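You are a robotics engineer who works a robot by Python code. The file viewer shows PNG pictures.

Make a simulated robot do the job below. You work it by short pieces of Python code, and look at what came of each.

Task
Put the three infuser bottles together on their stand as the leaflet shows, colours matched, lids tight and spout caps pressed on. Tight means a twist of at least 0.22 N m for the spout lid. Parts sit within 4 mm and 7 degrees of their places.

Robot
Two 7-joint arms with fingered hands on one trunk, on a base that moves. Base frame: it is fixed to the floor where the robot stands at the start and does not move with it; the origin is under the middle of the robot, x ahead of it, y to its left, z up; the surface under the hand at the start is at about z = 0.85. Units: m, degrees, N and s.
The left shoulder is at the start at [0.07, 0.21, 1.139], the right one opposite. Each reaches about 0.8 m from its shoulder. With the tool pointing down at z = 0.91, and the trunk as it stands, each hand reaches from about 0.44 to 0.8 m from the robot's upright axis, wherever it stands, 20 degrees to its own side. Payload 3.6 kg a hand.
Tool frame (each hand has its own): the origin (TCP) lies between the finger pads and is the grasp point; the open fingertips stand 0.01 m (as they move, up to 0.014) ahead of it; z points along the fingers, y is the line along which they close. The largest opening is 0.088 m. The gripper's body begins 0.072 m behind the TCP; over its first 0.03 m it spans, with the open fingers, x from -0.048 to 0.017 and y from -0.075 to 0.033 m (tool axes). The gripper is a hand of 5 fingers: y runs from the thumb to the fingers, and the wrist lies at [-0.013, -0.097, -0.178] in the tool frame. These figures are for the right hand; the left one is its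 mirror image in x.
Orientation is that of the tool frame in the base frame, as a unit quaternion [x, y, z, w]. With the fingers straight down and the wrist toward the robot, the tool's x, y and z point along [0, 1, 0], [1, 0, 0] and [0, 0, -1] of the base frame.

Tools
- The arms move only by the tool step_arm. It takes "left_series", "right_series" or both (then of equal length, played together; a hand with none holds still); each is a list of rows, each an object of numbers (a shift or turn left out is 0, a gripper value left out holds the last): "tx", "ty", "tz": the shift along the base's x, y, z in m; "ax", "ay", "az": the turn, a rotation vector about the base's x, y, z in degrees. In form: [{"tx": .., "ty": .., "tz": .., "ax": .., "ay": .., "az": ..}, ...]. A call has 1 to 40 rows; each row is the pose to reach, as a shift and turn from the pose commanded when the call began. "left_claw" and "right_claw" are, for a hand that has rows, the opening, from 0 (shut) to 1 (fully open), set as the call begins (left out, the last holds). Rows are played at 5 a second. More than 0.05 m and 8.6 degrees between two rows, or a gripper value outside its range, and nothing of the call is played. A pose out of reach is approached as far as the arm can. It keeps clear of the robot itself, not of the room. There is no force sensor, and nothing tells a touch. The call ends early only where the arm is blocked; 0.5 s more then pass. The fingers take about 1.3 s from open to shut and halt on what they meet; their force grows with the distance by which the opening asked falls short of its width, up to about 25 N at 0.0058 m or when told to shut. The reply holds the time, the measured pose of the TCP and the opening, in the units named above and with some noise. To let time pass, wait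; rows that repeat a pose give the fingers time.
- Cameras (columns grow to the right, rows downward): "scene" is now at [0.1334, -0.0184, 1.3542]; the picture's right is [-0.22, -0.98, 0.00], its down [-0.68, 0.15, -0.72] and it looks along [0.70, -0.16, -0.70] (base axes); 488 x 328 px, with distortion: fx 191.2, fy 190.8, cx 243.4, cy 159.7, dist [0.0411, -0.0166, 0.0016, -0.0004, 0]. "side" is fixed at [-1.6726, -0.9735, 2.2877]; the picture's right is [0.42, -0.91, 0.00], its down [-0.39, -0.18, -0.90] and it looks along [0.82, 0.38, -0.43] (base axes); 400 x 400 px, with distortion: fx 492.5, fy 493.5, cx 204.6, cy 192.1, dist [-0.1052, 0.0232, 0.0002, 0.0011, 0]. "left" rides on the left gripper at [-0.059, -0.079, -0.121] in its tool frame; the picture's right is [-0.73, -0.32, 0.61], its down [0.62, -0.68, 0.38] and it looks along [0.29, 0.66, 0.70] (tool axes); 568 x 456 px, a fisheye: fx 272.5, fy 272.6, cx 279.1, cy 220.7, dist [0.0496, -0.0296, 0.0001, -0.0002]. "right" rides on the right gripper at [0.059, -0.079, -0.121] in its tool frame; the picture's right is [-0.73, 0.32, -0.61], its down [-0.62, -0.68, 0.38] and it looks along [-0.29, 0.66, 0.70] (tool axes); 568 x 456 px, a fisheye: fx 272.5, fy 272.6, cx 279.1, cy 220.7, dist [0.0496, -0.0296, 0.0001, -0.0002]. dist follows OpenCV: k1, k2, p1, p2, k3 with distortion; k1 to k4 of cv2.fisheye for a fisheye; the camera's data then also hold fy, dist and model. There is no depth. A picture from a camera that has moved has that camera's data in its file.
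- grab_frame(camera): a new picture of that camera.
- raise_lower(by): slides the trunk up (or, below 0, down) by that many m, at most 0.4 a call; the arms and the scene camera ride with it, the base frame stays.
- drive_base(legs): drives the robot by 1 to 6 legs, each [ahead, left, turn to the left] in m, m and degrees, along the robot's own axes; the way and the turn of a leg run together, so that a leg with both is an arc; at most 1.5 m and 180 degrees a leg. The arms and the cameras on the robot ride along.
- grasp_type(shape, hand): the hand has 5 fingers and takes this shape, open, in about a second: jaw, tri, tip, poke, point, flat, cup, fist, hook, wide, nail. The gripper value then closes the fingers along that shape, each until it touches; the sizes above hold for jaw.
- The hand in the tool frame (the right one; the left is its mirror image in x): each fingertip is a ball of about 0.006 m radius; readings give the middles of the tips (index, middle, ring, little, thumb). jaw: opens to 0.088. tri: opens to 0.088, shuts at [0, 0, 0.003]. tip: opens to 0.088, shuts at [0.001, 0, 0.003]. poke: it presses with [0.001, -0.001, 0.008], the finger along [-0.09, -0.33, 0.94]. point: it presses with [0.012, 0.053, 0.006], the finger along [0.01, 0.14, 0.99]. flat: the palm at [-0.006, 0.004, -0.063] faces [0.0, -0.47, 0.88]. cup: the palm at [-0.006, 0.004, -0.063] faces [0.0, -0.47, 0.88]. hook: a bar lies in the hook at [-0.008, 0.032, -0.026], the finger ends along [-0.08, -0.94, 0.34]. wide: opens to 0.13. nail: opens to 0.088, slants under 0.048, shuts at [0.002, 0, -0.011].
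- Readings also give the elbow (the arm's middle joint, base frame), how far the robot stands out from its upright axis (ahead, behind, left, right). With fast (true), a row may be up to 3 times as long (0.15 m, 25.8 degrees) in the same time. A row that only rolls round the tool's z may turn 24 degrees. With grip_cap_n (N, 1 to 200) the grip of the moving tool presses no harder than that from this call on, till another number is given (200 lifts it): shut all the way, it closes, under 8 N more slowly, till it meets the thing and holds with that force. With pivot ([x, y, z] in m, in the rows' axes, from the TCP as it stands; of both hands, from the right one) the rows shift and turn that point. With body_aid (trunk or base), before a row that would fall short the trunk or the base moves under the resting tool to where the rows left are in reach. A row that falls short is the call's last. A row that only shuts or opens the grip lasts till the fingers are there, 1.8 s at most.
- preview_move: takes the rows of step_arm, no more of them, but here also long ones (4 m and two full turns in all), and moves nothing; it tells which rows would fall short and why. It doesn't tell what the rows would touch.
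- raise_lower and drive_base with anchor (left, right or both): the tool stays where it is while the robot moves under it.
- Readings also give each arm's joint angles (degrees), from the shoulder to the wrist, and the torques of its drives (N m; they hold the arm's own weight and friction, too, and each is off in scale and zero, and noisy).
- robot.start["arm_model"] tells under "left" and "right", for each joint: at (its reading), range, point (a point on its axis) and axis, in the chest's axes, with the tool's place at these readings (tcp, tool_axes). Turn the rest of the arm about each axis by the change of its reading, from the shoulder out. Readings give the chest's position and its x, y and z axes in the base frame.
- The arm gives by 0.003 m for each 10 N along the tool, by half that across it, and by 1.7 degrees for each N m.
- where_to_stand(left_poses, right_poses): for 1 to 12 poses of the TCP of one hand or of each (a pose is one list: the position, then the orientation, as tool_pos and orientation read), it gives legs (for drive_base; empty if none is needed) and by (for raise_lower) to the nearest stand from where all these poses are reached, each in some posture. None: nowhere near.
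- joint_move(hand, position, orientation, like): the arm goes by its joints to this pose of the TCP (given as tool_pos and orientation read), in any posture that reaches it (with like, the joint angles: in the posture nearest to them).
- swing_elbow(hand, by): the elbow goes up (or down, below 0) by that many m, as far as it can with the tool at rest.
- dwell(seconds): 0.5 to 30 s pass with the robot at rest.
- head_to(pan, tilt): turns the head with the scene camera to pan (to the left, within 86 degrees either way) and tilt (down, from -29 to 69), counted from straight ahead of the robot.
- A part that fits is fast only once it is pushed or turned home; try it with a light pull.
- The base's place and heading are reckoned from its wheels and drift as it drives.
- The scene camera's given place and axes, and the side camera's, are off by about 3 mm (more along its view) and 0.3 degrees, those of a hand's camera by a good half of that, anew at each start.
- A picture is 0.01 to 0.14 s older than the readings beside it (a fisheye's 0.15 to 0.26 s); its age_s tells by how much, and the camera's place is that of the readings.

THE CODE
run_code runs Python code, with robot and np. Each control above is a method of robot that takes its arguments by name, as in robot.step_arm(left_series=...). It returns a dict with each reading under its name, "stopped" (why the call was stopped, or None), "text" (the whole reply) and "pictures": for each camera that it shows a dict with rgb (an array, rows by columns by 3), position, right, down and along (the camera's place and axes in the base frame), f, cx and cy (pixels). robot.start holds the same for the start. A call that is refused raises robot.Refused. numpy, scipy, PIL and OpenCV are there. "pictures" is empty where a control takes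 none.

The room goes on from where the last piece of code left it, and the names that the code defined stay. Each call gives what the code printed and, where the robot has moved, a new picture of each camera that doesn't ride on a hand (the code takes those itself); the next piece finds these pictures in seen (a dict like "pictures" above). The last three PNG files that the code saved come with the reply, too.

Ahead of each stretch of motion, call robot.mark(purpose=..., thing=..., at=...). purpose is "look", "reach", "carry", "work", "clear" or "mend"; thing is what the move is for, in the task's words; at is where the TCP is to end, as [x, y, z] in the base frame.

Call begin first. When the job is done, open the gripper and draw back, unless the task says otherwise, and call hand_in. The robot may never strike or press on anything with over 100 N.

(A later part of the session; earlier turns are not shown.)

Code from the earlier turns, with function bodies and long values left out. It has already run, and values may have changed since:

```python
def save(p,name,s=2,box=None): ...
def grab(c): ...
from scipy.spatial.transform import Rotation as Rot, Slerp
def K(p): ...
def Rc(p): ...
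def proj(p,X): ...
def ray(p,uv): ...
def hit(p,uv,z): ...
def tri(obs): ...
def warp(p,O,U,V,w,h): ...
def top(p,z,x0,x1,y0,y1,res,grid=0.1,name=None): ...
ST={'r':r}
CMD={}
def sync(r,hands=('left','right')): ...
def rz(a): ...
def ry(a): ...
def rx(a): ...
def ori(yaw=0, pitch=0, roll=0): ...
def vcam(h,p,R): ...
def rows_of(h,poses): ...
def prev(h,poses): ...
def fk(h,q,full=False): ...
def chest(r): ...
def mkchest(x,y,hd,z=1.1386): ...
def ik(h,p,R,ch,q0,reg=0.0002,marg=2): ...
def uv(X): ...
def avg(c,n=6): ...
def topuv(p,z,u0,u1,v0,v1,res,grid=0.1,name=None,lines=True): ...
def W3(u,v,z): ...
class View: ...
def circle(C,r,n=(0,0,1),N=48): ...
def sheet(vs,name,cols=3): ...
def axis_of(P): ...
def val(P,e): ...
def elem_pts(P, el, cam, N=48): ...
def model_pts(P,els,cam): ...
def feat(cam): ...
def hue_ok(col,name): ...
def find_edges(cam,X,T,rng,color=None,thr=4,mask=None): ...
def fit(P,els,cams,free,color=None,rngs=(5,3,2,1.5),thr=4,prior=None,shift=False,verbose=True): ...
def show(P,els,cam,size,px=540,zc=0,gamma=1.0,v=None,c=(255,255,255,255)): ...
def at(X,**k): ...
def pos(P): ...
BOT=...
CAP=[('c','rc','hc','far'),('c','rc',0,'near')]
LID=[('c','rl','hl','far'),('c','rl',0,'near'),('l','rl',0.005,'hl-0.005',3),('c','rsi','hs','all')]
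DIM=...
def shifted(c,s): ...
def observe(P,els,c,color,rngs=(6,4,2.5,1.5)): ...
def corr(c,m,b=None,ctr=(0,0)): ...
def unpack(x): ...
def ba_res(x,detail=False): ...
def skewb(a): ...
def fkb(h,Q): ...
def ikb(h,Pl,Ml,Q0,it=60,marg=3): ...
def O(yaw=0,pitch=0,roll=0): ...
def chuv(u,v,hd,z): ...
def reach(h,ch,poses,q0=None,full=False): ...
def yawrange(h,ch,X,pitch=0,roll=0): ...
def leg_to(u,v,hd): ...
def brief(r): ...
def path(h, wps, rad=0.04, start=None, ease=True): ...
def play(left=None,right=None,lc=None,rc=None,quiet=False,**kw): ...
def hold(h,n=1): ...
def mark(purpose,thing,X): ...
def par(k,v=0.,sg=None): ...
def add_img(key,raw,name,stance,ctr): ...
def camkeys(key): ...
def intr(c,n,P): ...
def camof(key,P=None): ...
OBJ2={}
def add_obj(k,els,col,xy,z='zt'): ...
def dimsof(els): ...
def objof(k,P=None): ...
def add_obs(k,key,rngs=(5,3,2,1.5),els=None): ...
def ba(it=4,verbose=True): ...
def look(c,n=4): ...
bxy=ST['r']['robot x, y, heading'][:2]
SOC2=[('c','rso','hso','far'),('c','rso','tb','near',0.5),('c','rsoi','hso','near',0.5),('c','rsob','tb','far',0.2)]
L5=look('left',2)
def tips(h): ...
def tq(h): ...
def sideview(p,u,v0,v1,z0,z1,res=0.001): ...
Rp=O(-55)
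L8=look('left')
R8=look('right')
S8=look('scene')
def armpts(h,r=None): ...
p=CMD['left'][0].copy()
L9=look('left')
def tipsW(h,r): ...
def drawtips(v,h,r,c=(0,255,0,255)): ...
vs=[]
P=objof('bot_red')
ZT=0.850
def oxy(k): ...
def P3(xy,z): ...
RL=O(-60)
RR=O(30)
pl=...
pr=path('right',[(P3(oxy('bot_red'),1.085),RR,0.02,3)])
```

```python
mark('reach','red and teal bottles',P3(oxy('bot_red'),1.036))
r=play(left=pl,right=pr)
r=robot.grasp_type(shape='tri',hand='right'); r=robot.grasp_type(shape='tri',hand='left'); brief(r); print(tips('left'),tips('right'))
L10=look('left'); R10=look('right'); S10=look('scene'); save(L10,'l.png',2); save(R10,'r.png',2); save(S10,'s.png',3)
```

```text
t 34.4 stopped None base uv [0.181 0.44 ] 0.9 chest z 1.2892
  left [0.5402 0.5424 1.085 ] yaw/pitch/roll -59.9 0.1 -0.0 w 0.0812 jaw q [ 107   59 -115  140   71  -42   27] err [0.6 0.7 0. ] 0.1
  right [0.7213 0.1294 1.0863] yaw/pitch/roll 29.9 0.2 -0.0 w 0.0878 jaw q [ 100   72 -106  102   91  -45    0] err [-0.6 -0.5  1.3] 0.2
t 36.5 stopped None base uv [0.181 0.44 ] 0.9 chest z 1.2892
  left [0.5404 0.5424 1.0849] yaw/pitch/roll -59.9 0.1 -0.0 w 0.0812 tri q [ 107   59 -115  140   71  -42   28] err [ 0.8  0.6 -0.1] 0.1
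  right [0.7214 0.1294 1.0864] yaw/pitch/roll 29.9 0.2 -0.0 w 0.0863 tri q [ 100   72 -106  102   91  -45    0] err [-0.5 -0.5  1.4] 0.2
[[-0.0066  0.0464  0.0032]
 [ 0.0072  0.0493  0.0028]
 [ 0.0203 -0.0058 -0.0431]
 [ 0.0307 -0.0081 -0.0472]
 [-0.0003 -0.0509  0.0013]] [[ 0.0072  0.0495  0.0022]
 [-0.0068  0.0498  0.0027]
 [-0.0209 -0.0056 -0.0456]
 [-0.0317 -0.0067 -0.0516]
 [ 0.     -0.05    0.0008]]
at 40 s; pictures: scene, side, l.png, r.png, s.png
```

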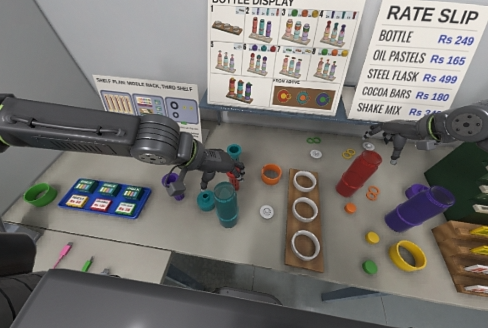

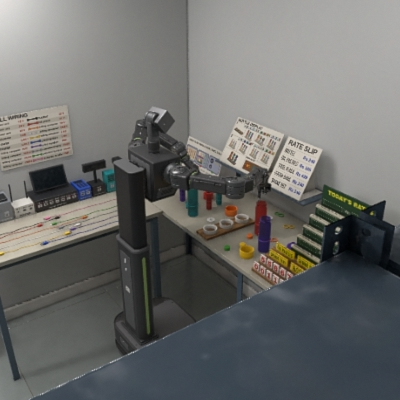

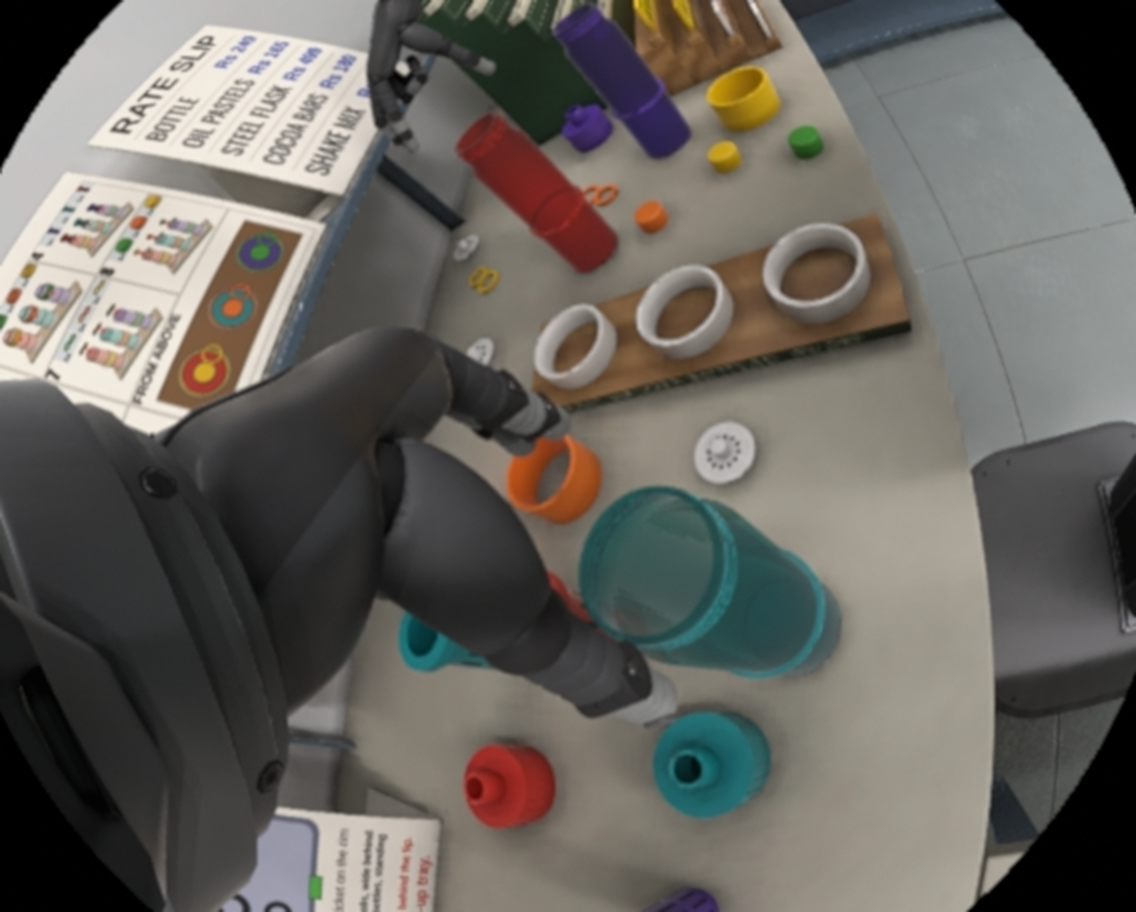

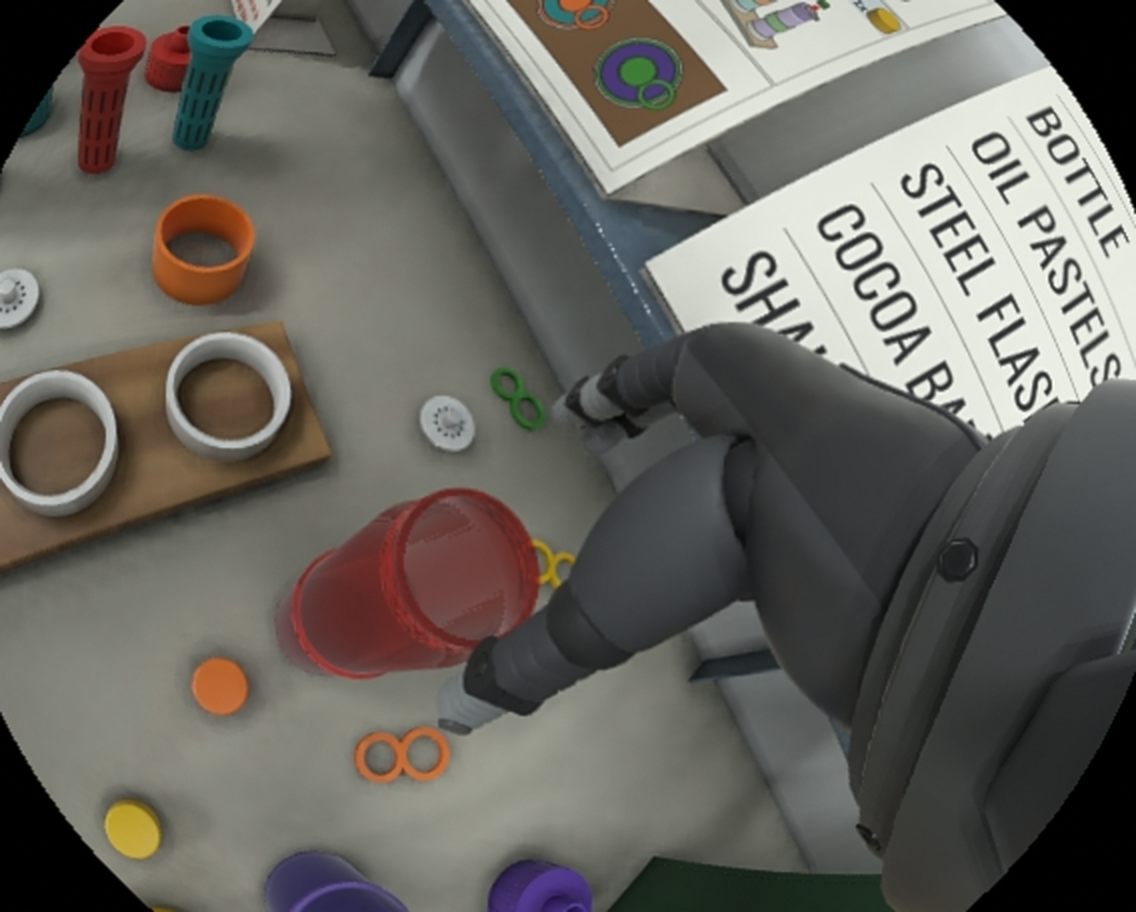

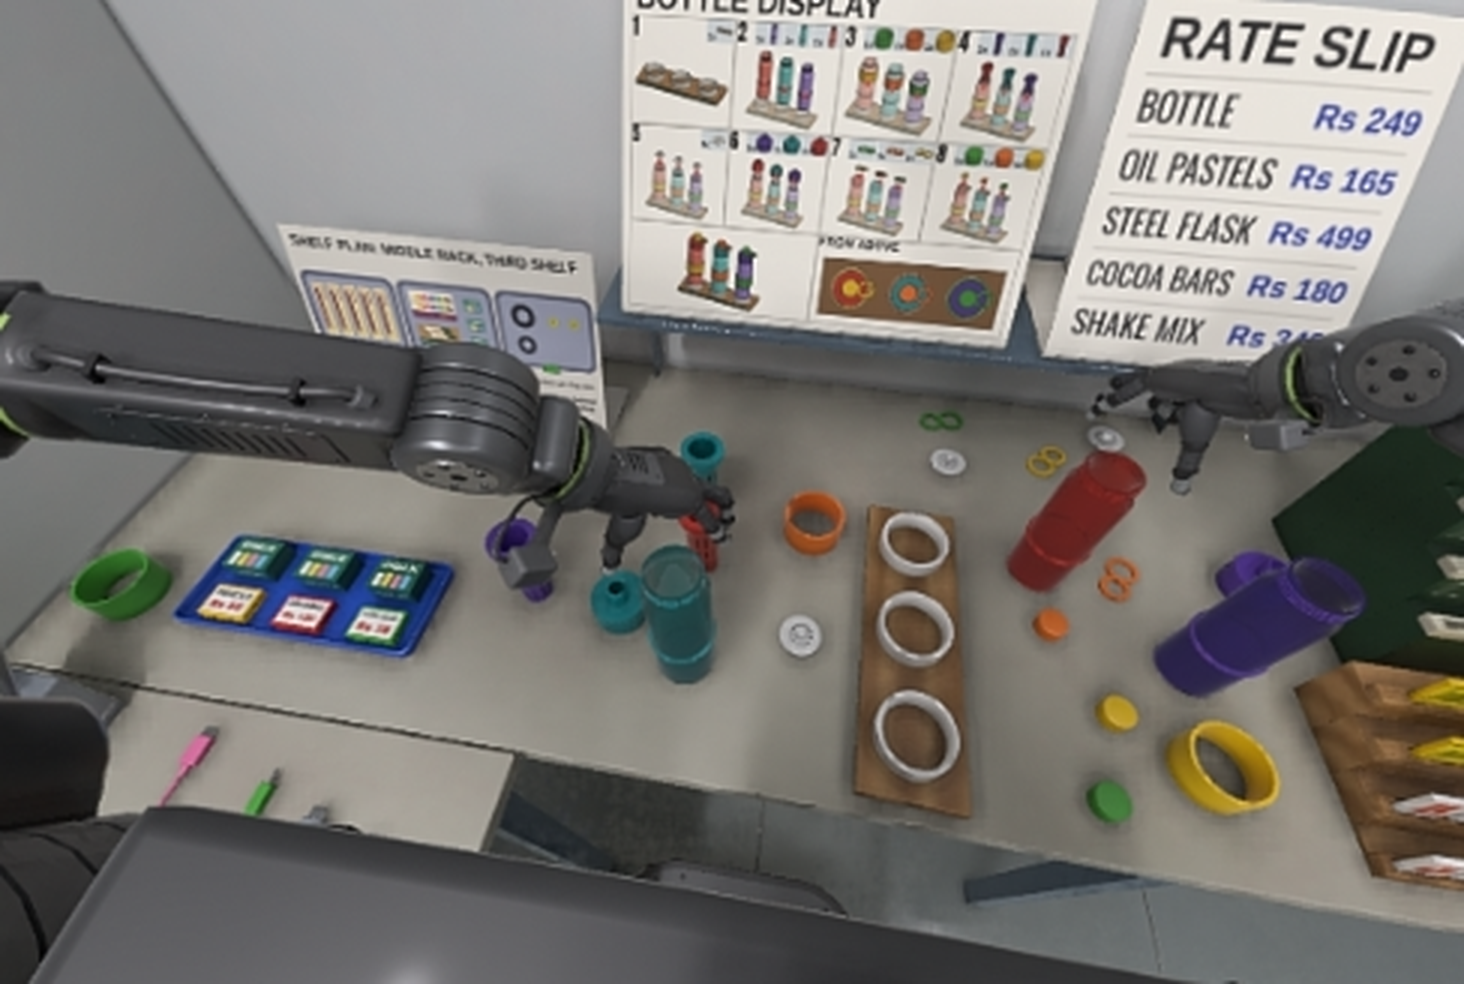

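```python
for key,c in (('L9',L9),('L10',L10),('R10',R10),('S10',S10)): add_img(key,c['raw'],c['name'],2,bxy)
for k,u_,v_ in (('sR',0.713,0.292),('sT',0.598,0.287),('sP',0.483,0.282)):
    P=fit(at(W3(u_,v_,ZT),**DIM),SOC2,[S10,L10],['x','y'],None,rngs=(5,3,2)); add_obj(k,SOC2,None,pos(P)[:2])
for k,keys in {'sR':'S10 L10 R10','sT':'S10 L10 R10','sP':'S10 L10','bot_red':'S10 L10 R10','bot_teal':'S10 L10','bot_purple':'S10 L10','band_orange':'L9 R10','band_yellow':'L10','cap_orange':'L9 L10 R10','cap_yellow':'L9 L10 R10','cap_green':'L9 L10','str1':'L10','str2':'R10','lid_red':'L10','lid_teal':'L10','inf_red':'R10','inf_teal':'R10'}.items():
    for key in keys.split(): add_obs(k,key,(3,2,1.5))
add_obs('sP','L9',els=[('c','rso','hso','all'),('c','rsob','tb','all')])
add_obs('bot_red','L9',els=BOT[1:])
ba(4)
print({k:uv(oxy(k)).round(4).tolist() for k in OBJ2})
sheet([show(objof('sR'),SOC2,camof('R10'),0.12,zc=0.03),show(objof('sT'),SOC2,camof('L10'),0.12,zc=0.03),show(objof('sP'),SOC2,camof('S10'),0.12,zc=0.03),show(objof('bot_red'),BOT,camof('R10'),0.13,zc=0.16),show(objof('bot_teal'),BOT,camof('L10'),0.13,zc=0.16),show(objof('lid_teal'),LID,camof('L10'),0.1,zc=0.03)],'a.png')
```

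```text
x=0.7621(0.1) y=-0.1032(0.1) n [77, 76] e 0.18 
x=0.6648(0.1) y=-0.0436(0.1) n [77, 77] e 0.18 
x=0.5674(0.1) y=0.0161(0.1) n [77, 80] e 0.14 
scene [ 0.6 -0.4 -6.6] [ 0.32 -0.13 -0.22] [np.float64(-0.429), np.float64(-0.4176), np.float64(-0.0002)] sd [np.float64(0.7), np.float64(0.9), np.float64(0.9)]
left [-1.1  1.3 -3.1] [ 0.01 -0.03  0.07] [np.float64(-0.1186), np.float64(-0.0382), np.float64(-0.0001)] sd [np.float64(0.6), np.float64(0.4), np.float64(0.7)]
right [-0.8  2.7  1.2] [-0.28  0.15 -0.13] [np.float64(-0.1425), np.float64(-0.1553), np.float64(-0.0006)] sd [np.float64(0.7), np.float64(0.6), np.float64(0.8)]
zt 0.8509 (1.0) {'rn': 27.8, 'H': 196.5, 'rb': 32.0, 'hr': 72.7, 'rr': 35.3, 'ro': 37.3, 'hb': 37.0, 'rc': 15.8, 'hc': 18.2, 'rf': 26.7, 'Hi': 117.7, 'rt': 17.0, 'rin': 16.9, 'rl': 32.8, 'hl': 34.1, 'rsi': 8.1, 'hs': 55.2, 'rs': 23.6, 'ts': 9.0, 'rso': 40.0, 'hso': 39.8, 'tb': 18.4, 'rsoi': 34.9, 'rsob': 33.6}
stance {0: [np.float64(5.8), np.float64(-0.8), 0.17], 1: [np.float64(1.4), np.float64(-2.1), 0.16], 2: [np.float64(-0.0), np.float64(0.0), -0.0]}
median 0.14 worst [('cap_green', 'R0', 0.69), ('band_orange', 'R3', 0.48), ('cap_green', 'R3', 0.59), ('bot_red', 'R10', 0.49), ('band_yellow', 'L10', 0.47), ('bot_red', 'L9', 0.47)]
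{'bot_red': [0.7213, 0.1305], 'bot_purple': [0.6186, -0.0148], 'bot_teal': [0.5393, 0.5417], 'band_orange': [0.7333, 0.4106], 'band_yellow': [0.5098, -0.0019], 'band_green': [0.5163, 1.2174], 'cap_orange': [0.6418, 0.1274], 'cap_yellow': [0.5495, 0.0789], 'cap_green': [0.4624, 0.1068], 'inf_red': [0.6634, 0.544], 'inf_teal': [0.754, 0.5599], 'inf_purple': [0.5936, 0.7392], 'lid_red': [0.7501, 0.6703], 'lid_teal': [0.5844, 0.6297], 'lid_purple': [0.7347, -0.1186], 'str1': [0.5817, 0.4141], 'str2': [0.8793, 0.2262], 'str3': [0.9618, -0.0052], 'soc_r': [0.7591, 0.9082], 'soc_m': [0.7598, 1.0232], 'soc_l': [0.7602, 1.1377], 'sR': [0.7157, 0.2852], 'sT': [0.6012, 0.2891], 'sP': [0.4864, 0.293]}
at 40 s; pictures: a.png
```

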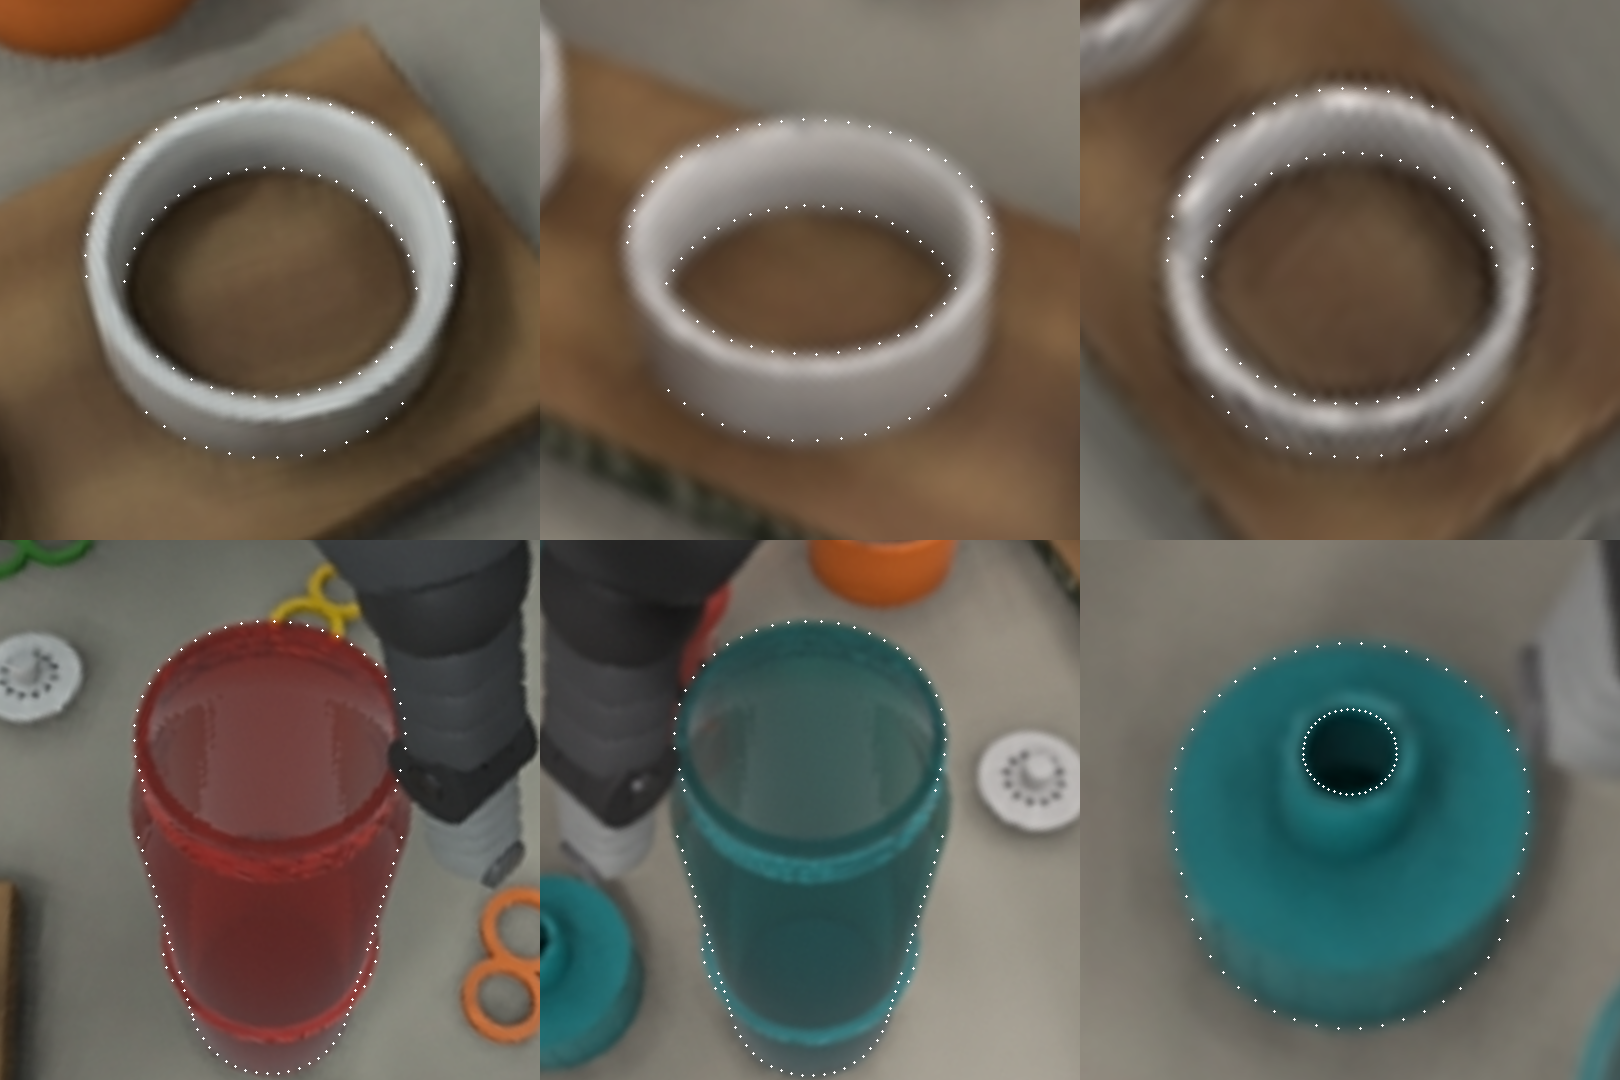

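```python
ZT=0.851
sync(ST['r'])
GL=P3(oxy('bot_teal'),1.038); GR=P3(oxy('bot_red'),1.038)
r=play(left=path('left',[(GL,RL,0.014)]),right=path('right',[(GR,RR,0.014)]),lc=0.82,rc=0.82); print(tips('left')[[0,1,4]],tips('right')[[0,1,4]])
r=play(left=hold('left',3),right=hold('right',3),lc=0,rc=0,grip_cap_n=10); print(tips('left')[[0,1,4]],tips('right')[[0,1,4]])
L11=look('left'); R11=look('right'); S11=look('scene'); save(L11,'l.png',1.5); save(R11,'r.png',1.5)
```

```text
t 43.4 stopped None base uv [0.181 0.44 ] 0.9 chest z 1.2904
  left [0.5378 0.5417 1.0387] yaw/pitch/roll -59.9 0.1 -0.0 w 0.0773 tri q [ 100   58 -119  138   58  -39   32] err [-1.5  0.   0.7] 0.1
  right [0.7196 0.1312 1.037 ] yaw/pitch/roll 29.9 0.2 -0.0 w 0.073 tri q [  93   71 -108  100   88  -38    1] err [-1.7  0.7 -1. ] 0.2
[[-0.0067  0.0411  0.0048]
 [ 0.0081  0.0414  0.0032]
 [-0.0001 -0.0432  0.0029]] [[ 0.007   0.0407  0.0031]
 [-0.0068  0.0417  0.0041]
 [ 0.0001 -0.0433  0.0031]]
t 45.9 stopped None base uv [0.181 0.44 ] 0.9 chest z 1.2904
  left [0.538  0.542  1.0386] yaw/pitch/roll -59.9 0.1 -0.0 w 0.0556 tri q [ 100   58 -119  138   58  -39   32] err [-1.3  0.3  0.6] 0.1
  right [0.72   0.1308 1.0368] yaw/pitch/roll 29.9 0.2 -0.0 w 0.047 tri q [  93   71 -108  100   88  -38    1] err [-1.3  0.3 -1.2] 0.2
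[[-0.0068  0.0381  0.005 ]
 [ 0.0063  0.0326  0.0032]
 [ 0.0005 -0.0291  0.0017]] [[ 0.0079  0.0256  0.0026]
 [-0.0076  0.0277  0.0031]
 [-0.0003 -0.0348  0.0026]]
at 46 s; pictures: scene, side, l.png, r.png
```

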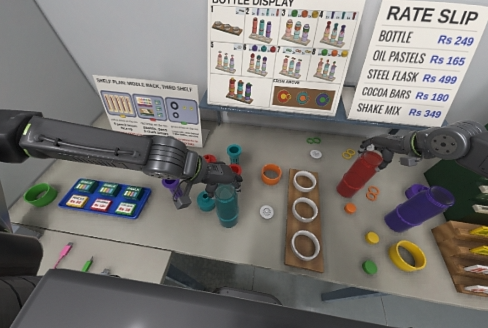

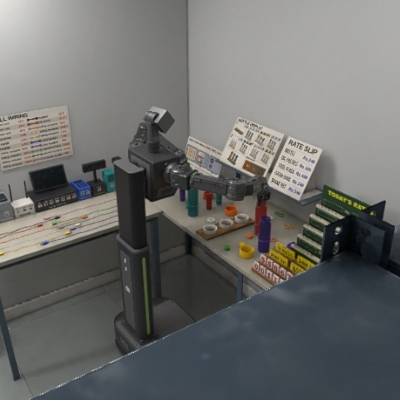

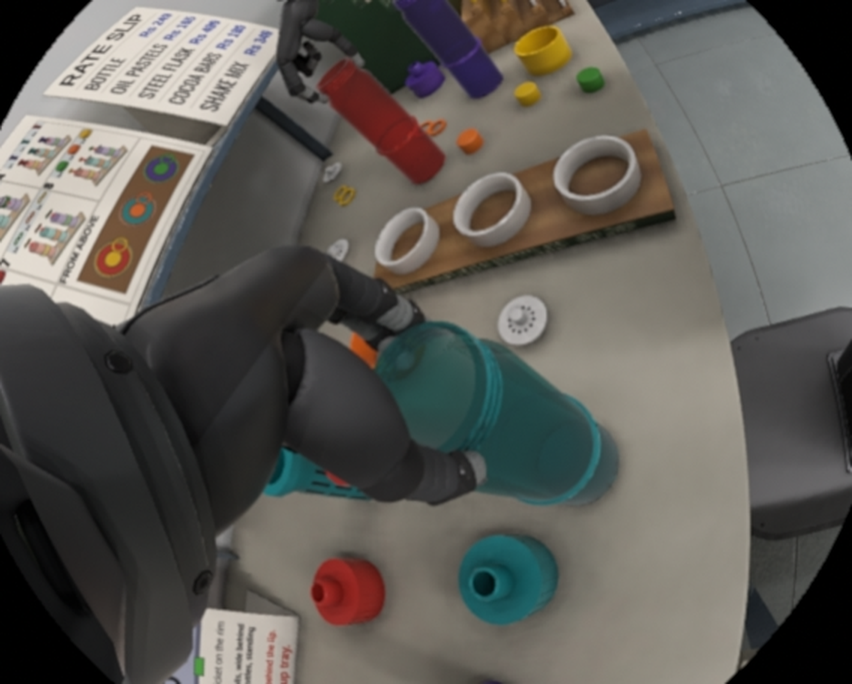

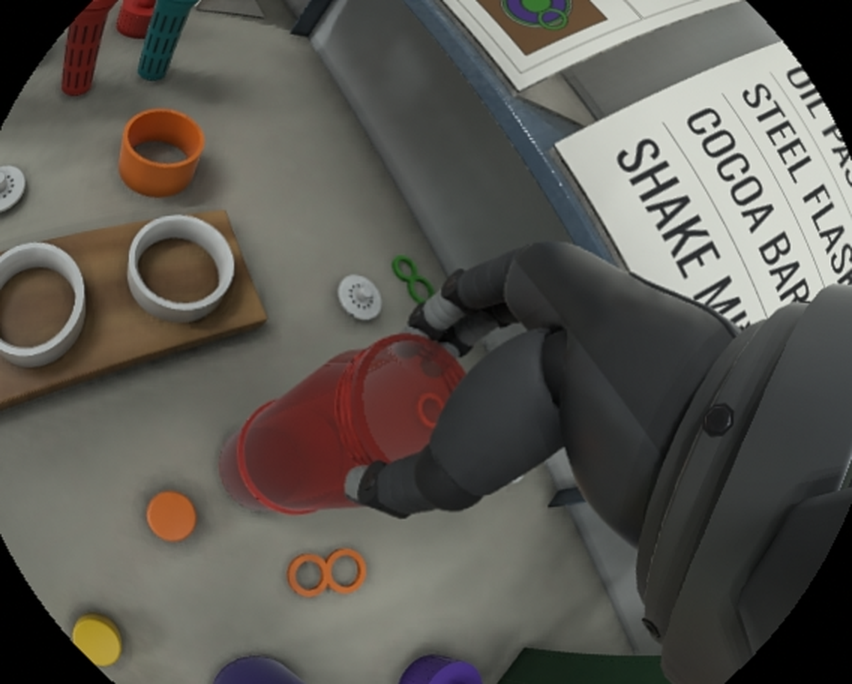

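```python
def tool(h,r=None):
    r=r or ST['r']; return np.array(r[h+'_tool_pos']),Rot.from_quat(r[h+'_orientation'])
def fitbot(X,col,cams,n=(0,0,1),**k):
    P=at(X,**DIM); P['nx'],P['ny']=n[0]/n[2],n[1]/n[2]
    P=fit(P,BOT,cams,['x','y','z','nx','ny'],col,**k); a=axis_of(P)
    print('  bottom',uv(pos(P)),'top',uv(pos(P)+a*P['H']),'tilt',np.degrees(uv(a)[:2]).round(1)); return P
Pt=fitbot(P3(oxy('bot_teal'),ZT),'teal',[L11,S11]); Pr=fitbot(P3(oxy('bot_red'),ZT),'red',[R11,S11,L11])
sheet([drawtips(show(Pt,BOT,L11,0.13,zc=0.17,gamma=0.7),'left',L11['st']),drawtips(show(Pr,BOT,R11,0.13,zc=0.17,gamma=0.7),'right',R11['st']),drawtips(show(Pr,BOT,L11,0.28,zc=0.13,gamma=0.7),'right',R11['st']),drawtips(show(Pt,BOT,S11,0.2,zc=0.17,gamma=0.7),'left',L11['st'])],'a.png',2)
```

```text
x=0.7352(0.4) y=0.2064(0.5) z=0.8526(0.7) nx=-0.0011(3.1) ny=-0.0034(6.1) n [36, 31] e 0.28 
  bottom [0.5382 0.5417 0.8526] top [0.5384 0.541  1.0491] tilt [ 0.  -0.2]
x=0.6899(0.2) y=-0.2441(0.3) z=0.8506(0.2) nx=-0.0164(1.9) ny=0.0078(2.1) n [52, 92, 92] e 0.26 
  bottom [0.7207 0.1273 0.8506] top [0.7171 0.127  1.047 ] tilt [-1.  -0.1]
at 46 s; pictures: a.png
```

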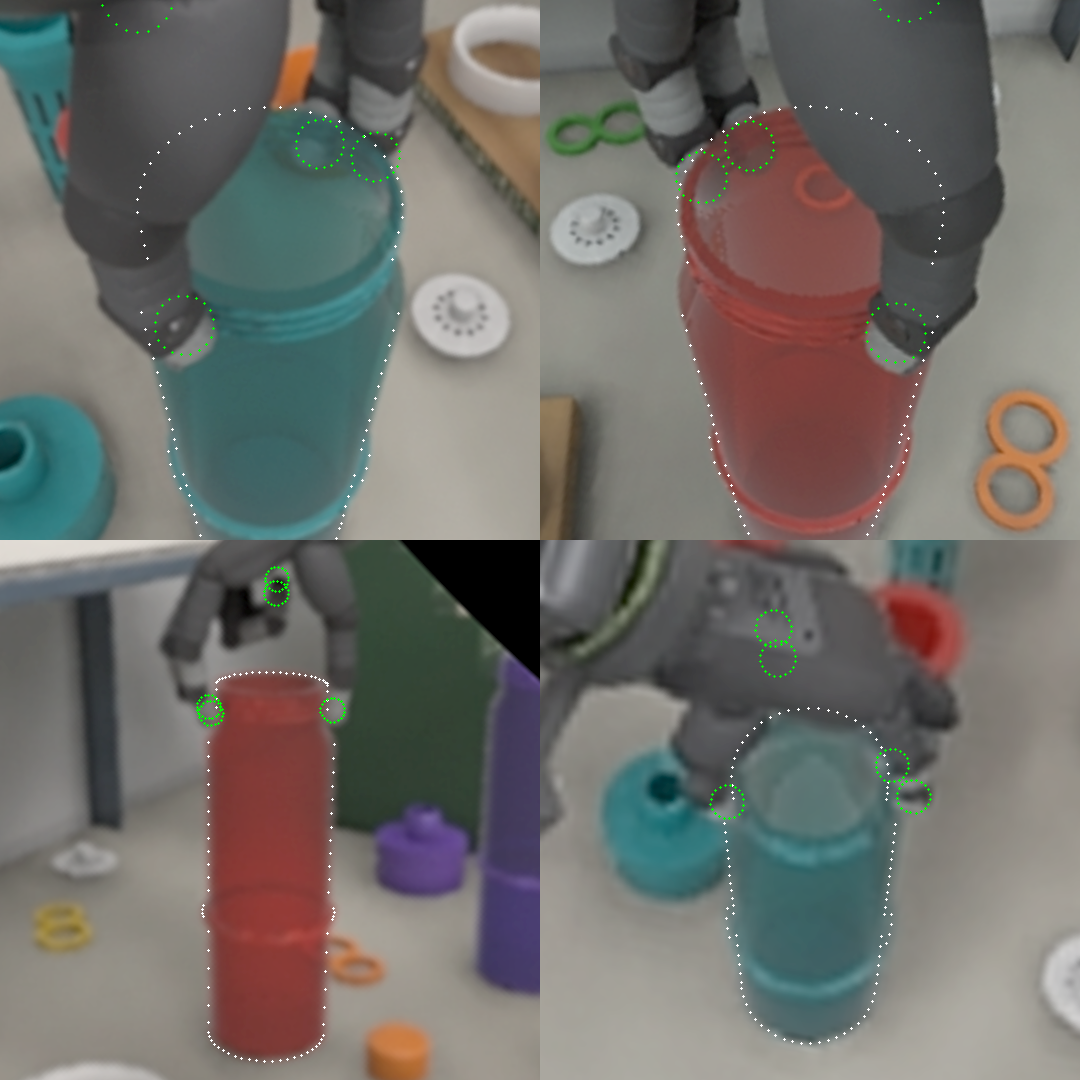

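```python
def inhand(P,h,r=None):
    p,R=tool(h,r); return R.inv().apply(pos(P)-p),R.inv().apply(axis_of(P))
def align(a,b):
    a=np.array(a,float)/np.linalg.norm(a); b=np.array(b,float)/np.linalg.norm(b); c=np.cross(a,b); s=np.linalg.norm(c)
    return Rot.from_rotvec(c/s*np.arctan2(s,a@b)) if s>1e-9 else Rot.identity()
def placepose(ih,X,R,n=(0,0,1)):
    R2=align(R.apply(ih[1]),n)*R; return np.array(X)-R2.apply(ih[0]),R2
def held(ih,h,r=None):
    p,R=tool(h,r); return p+R.apply(ih[0]),R.apply(ih[1])
IH={'right':inhand(Pr,'right'),'left':inhand(Pt,'left')}
p,R=placepose(IH['right'],P3(oxy('sR'),0.902),RR)
mark('carry','red bottle',p-[0,0,0.033])
pr=path('right',[(CMD['right'][0]+[0,0,0.07],RR,0.025),(p+[0,0,0.02],R,0.03),(p,R,0.012)],rad=0.03)
r=play(left=hold('left'),right=pr,lc=0,rc=0,grip_cap_n=16); print(tips('left')[[0,1,4]],tips('right')[[0,1,4]])
L12=look('left'); R12=look('right'); S12=look('scene')
X,n=held(IH['right'],'right'); Pr=fitbot(X,'red',[R12,S12,L12],n)
sheet([show(Pr,BOT,c,0.28,zc=0.08) for c in (R12,S12,L12)],'a.png')
```

```text
t 48.6 stopped None base uv [0.181 0.44 ] 0.9 chest z 1.2898
  left [0.5379 0.5424 1.0385] yaw/pitch/roll -59.9 0.1 -0.0 w 0.0512 tri q [ 100   58 -119  138   58  -39   32] err [-1.4  0.7  0.5] 0.1
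  right [0.7174 0.2905 1.0875] yaw/pitch/roll 30.1 -0.7 0.4 w 0.0458 tri q [ 101   53 -108  110   72  -48   36] err [-1.1  1.5 -0.7] 0.2
[[-0.0077  0.0352  0.0053]
 [ 0.0063  0.0326  0.0032]
 [ 0.0009 -0.0287  0.0016]] [[ 0.0066  0.0264  0.003 ]
 [-0.0071  0.0261  0.0025]
 [ 0.     -0.0335  0.0026]]
x=0.7616(0.3) y=-0.1033(0.4) z=0.9018(0.2) nx=0.0098(2.6) ny=0.0015(2.9) n [52, 79, 87] e 0.31 
  bottom [0.7138 0.2851 0.9018] top [0.7153 0.2863 1.0982] tilt [0.4 0.4]
at 49 s; pictures: scene, side, a.png
```

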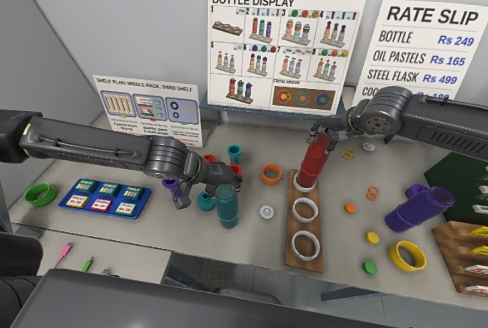

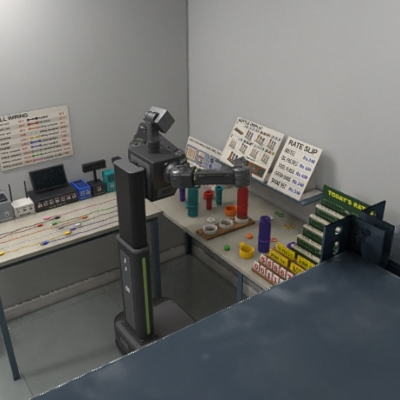

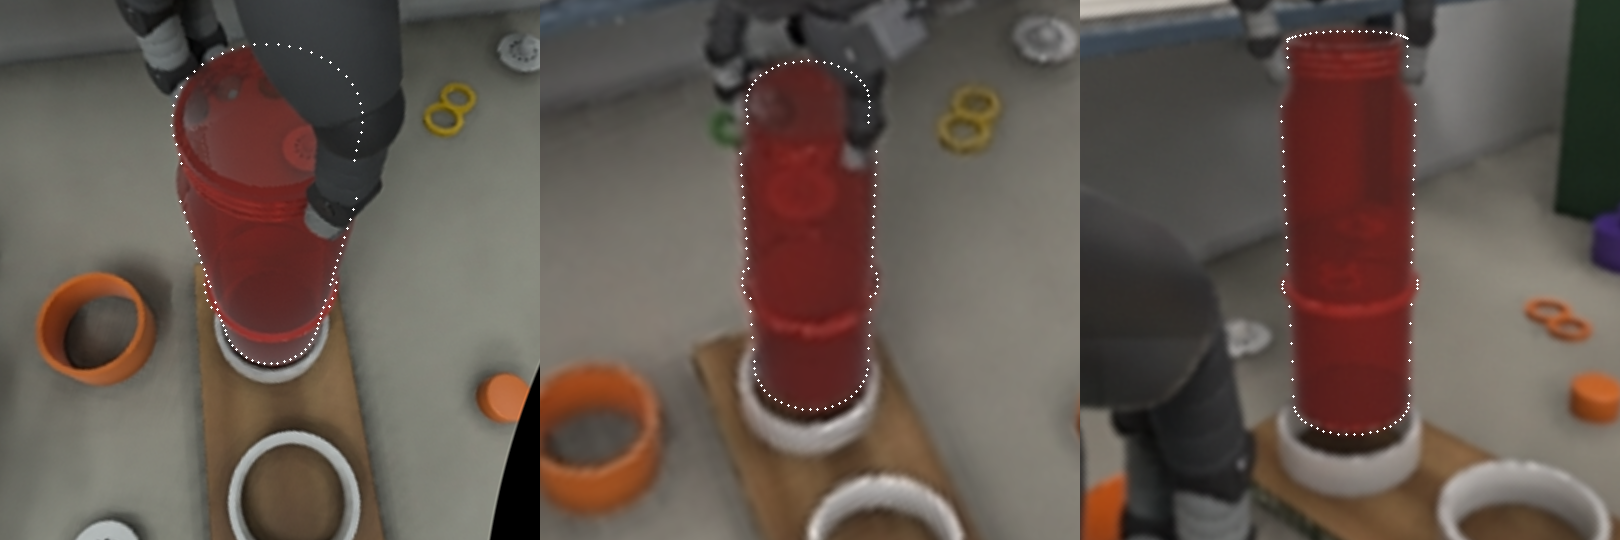

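```python
sync(ST['r'])
IH['right']=inhand(Pr,'right'); ZB=ZT+0.0185
p,R=placepose(IH['right'],P3(oxy('sR'),ZB),CMD['right'][1])
r=play(right=path('right',[(p+[0,0,0.026],R,0.005),(p+[0,0,0.0003],R,0.007)],rad=0.003)); print(tq('right'),tips('right')[[0,1,4]])
L13=look('left'); R13=look('right'); S13=look('scene')
X,n=held(IH['right'],'right'); print(uv(X))
BOTS=[e for e in BOT if e[:3]!=('c','rb',0) and e[2]!=0.005]+[('l','rb',0.035,'hr-0.012',3)]
def fitbot(X,col,cams,n=(0,0,1),els=None,free=('x','y','z','nx','ny'),**k):
    P=at(X,**DIM); P['nx'],P['ny']=n[0]/n[2],n[1]/n[2]
    P=fit(P,els or BOT,cams,list(free),col,**k); a=axis_of(P)
    print('  bottom',uv(pos(P)),'top',uv(pos(P)+a*P['H']),'tilt',np.degrees(uv(a)[:2]).round(1)); return P
Pr=fitbot(X,'red',[R13,S13,L13],n,BOTS)
sheet([show(Pr,BOTS,c,0.28,zc=0.08) for c in (R13,S13,L13)],'a.png')
```

```text
t 50.4 stopped None base uv [0.181 0.44 ] 0.9 chest z 1.2898
  left [0.5379 0.5424 1.0385] yaw/pitch/roll -59.9 0.1 0.1 w 0.0512 tri q [ 100   58 -119  138   58  -39   32] err [0. 0. 0.] 0.1
  right [0.7185 0.2887 1.056 ] yaw/pitch/roll 30.1 -0.3 0.7 w 0.0458 tri q [  96   53 -108  109   68  -44   38] err [ 0.6 -0.7  0.4] 0.2
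[10.67 -0.93  6.72 -0.15 -0.24  0.44 -0.06] [[ 0.0066  0.0264  0.003 ]
 [-0.0071  0.0261  0.0025]
 [ 0.     -0.0335  0.0026]]
[0.7156 0.2847 0.8703]
x=0.7632(0.4) y=-0.1037(0.4) z=0.8697(0.2) nx=-0.0015(3.2) ny=-0.0020(3.2) n [45, 52, 59] e 0.29 
  bottom [0.7154 0.2855 0.8697] top [0.7153 0.2851 1.0661] tilt [-0.  -0.1]
at 50 s; pictures: scene, side, a.png
```

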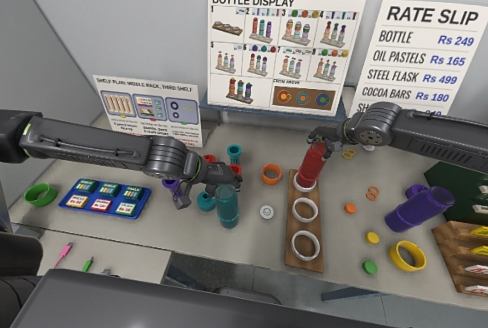

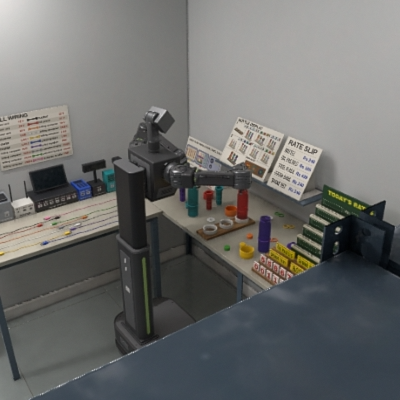

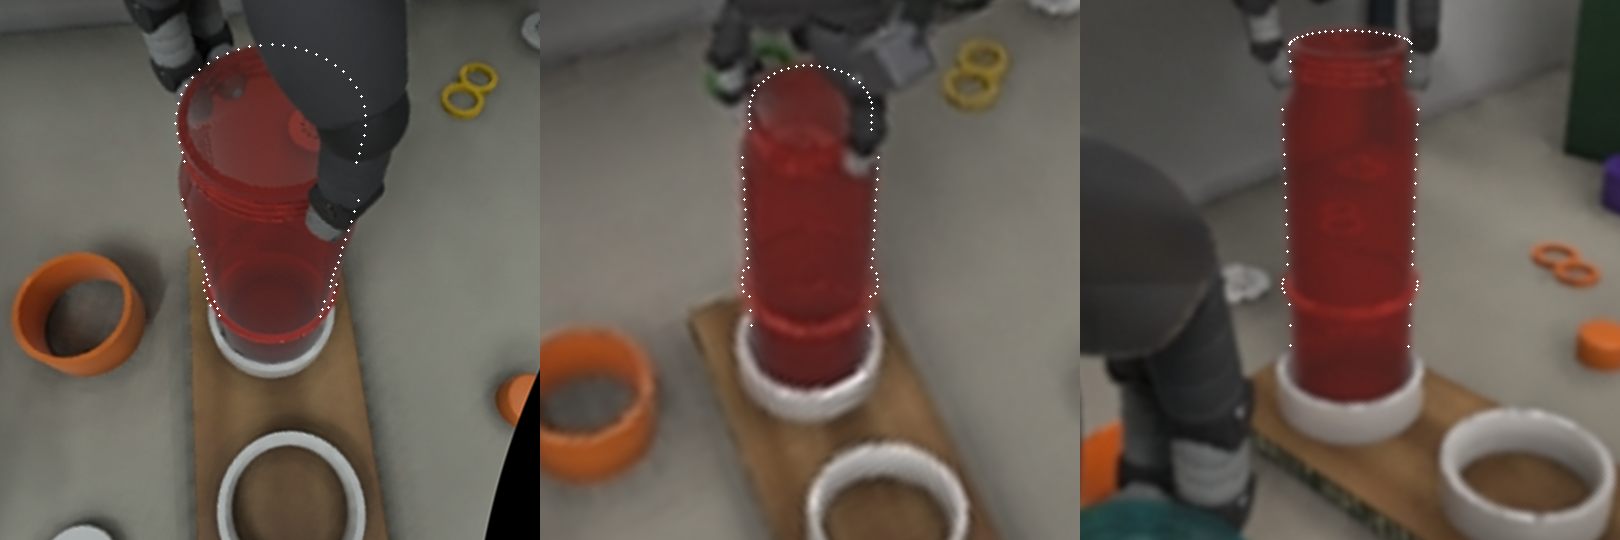

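```python
mark('clear','red bottle',CMD['right'][0]+[0,0,0.05])
r=play(right=hold('right',2),rc=0.85,quiet=True); print(tips('right')[[0,1,4]])
Pt=fitbot(pos(Pt),'teal',[L13,S13],axis_of(Pt)); IH['left']=inhand(Pt,'left')
ch=chest(ST['r'])
print(yawrange('right',ch,P3(oxy('sP'),1.06)),yawrange('right',ch,P3(oxy('sP'),1.10)),yawrange('right',ch,P3(oxy('bot_purple'),1.04)))
RR=O(60)
pr=path('right',[(CMD['right'][0]+[0,0,0.055],CMD['right'][1],0.025),(P3(oxy('bot_purple'),1.115),RR,0.04),(P3(oxy('bot_purple'),1.08),RR,0.02)],rad=0.03)
print(len(pr),prev('right',pr+[(P3(oxy('bot_purple'),1.04),RR),(P3(oxy('bot_purple'),1.11),RR),(P3(oxy('sP'),1.11),O(85)),(P3(oxy('sP'),1.05),O(85))]))
```

```text
[[ 0.0079  0.0427  0.0037]
 [-0.0067  0.0429  0.0048]
 [-0.0002 -0.0431  0.0028]]
x=0.7326(0.4) y=0.2055(0.5) z=0.8527(0.7) nx=0.0163(3.1) ny=0.0011(6.1) n [36, 42] e 0.28 
  bottom [0.5364 0.5396 0.8527] top [0.5391 0.5414 1.0491] tilt [0.8 0.5]
#.....|.....|.....####### #.....|.....|.....####### |.....|..##########.....|
13 every row is in reach
right fingertips at the last pose, as now bent (base frame): [[0.585, 0.054, 1.046], [0.597, 0.045, 1.046], [0.581, -0.003, 1.097], [0.589, -0.009, 1.103], [0.542, -0.022, 1.047]]
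at 52 s; pictures: scene, side
```

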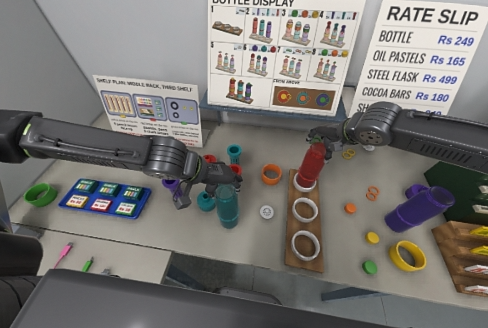

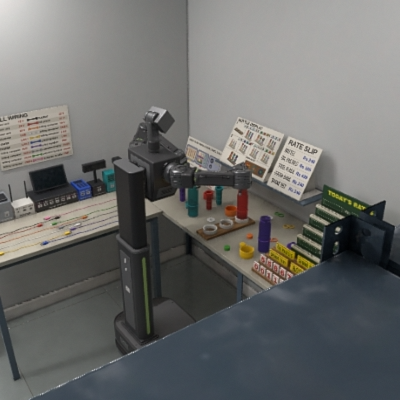

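```python
p,R=placepose(IH['left'],P3(oxy('sT'),0.902),RL)
pl=path('left',[(CMD['left'][0]+[0,0,0.07],RL,0.022),(p+[0,0,0.02],R,0.03),(p,R,0.012)],rad=0.03)
mark('carry','teal bottle',p-[0,0,0.033])
r=play(left=pl,right=pr); print(tips('left')[[0,1,4]])
L14=look('left'); R14=look('right'); S14=look('scene')
X,n=held(IH['left'],'left'); Pt=fitbot(X,'teal',[L14,S14,R14],n)
Pp=fitbot(P3(oxy('bot_purple'),ZT),'purple',[R14,S14,L14],free=('x','y'))
Pr=fitbot(pos(Pr),'red',[R14,S14],els=BOTS,free=('x','y','z'))
sheet([show(Pt,BOT,c,0.28,zc=0.08) for c in (L14,S14,R14)]+[show(Pp,BOT,R14,0.16,zc=0.15),show(Pr,BOTS,R14,0.28,zc=0.1)],'a.png'); save(R14,'r.png',2)
```

```text
t 55.8 stopped None base uv [0.181 0.44 ] 0.9 chest z 1.2904
  left [0.6009 0.2887 1.0859] yaw/pitch/roll -59.9 -0.2 0.9 w 0.0512 tri q [ 101    6 -106  103   70  -46   48] err [ 0.7 -1.4 -1.9] 0.3
  right [ 0.6191 -0.0165  1.0795] yaw/pitch/roll 60.0 -0.1 0.2 w 0.075 tri q [  95   89 -101   88  124  -68  -69] err [ 0.4 -1.7 -0.5] 0.2
[[-0.007   0.0344  0.0046]
 [ 0.0076  0.0334  0.0033]
 [ 0.0024 -0.0281  0.0022]]
x=0.6656(0.2) y=-0.0440(0.2) z=0.9003(0.2) nx=0.0028(1.3) ny=-0.0142(2.2) n [33, 46, 60] e 0.22 
  bottom [0.601  0.2894 0.9003] top [0.6029 0.2873 1.0967] tilt [ 0.5 -0.6]
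x=0.5311(0.1) y=-0.3190(0.1) n [54, 82, 62] e 0.32 
  bottom [ 0.6193 -0.0162  0.851 ] top [ 0.6193 -0.0162  1.0475] tilt [0. 0.]
x=0.7638(0.3) y=-0.1037(0.2) z=0.8685(0.2) n [63, 15] e 0.20 
  bottom [0.7159 0.2858 0.8685] top [0.7159 0.2858 1.0649] tilt [0. 0.]
at 56 s; pictures: scene, side, a.png, r.png
```

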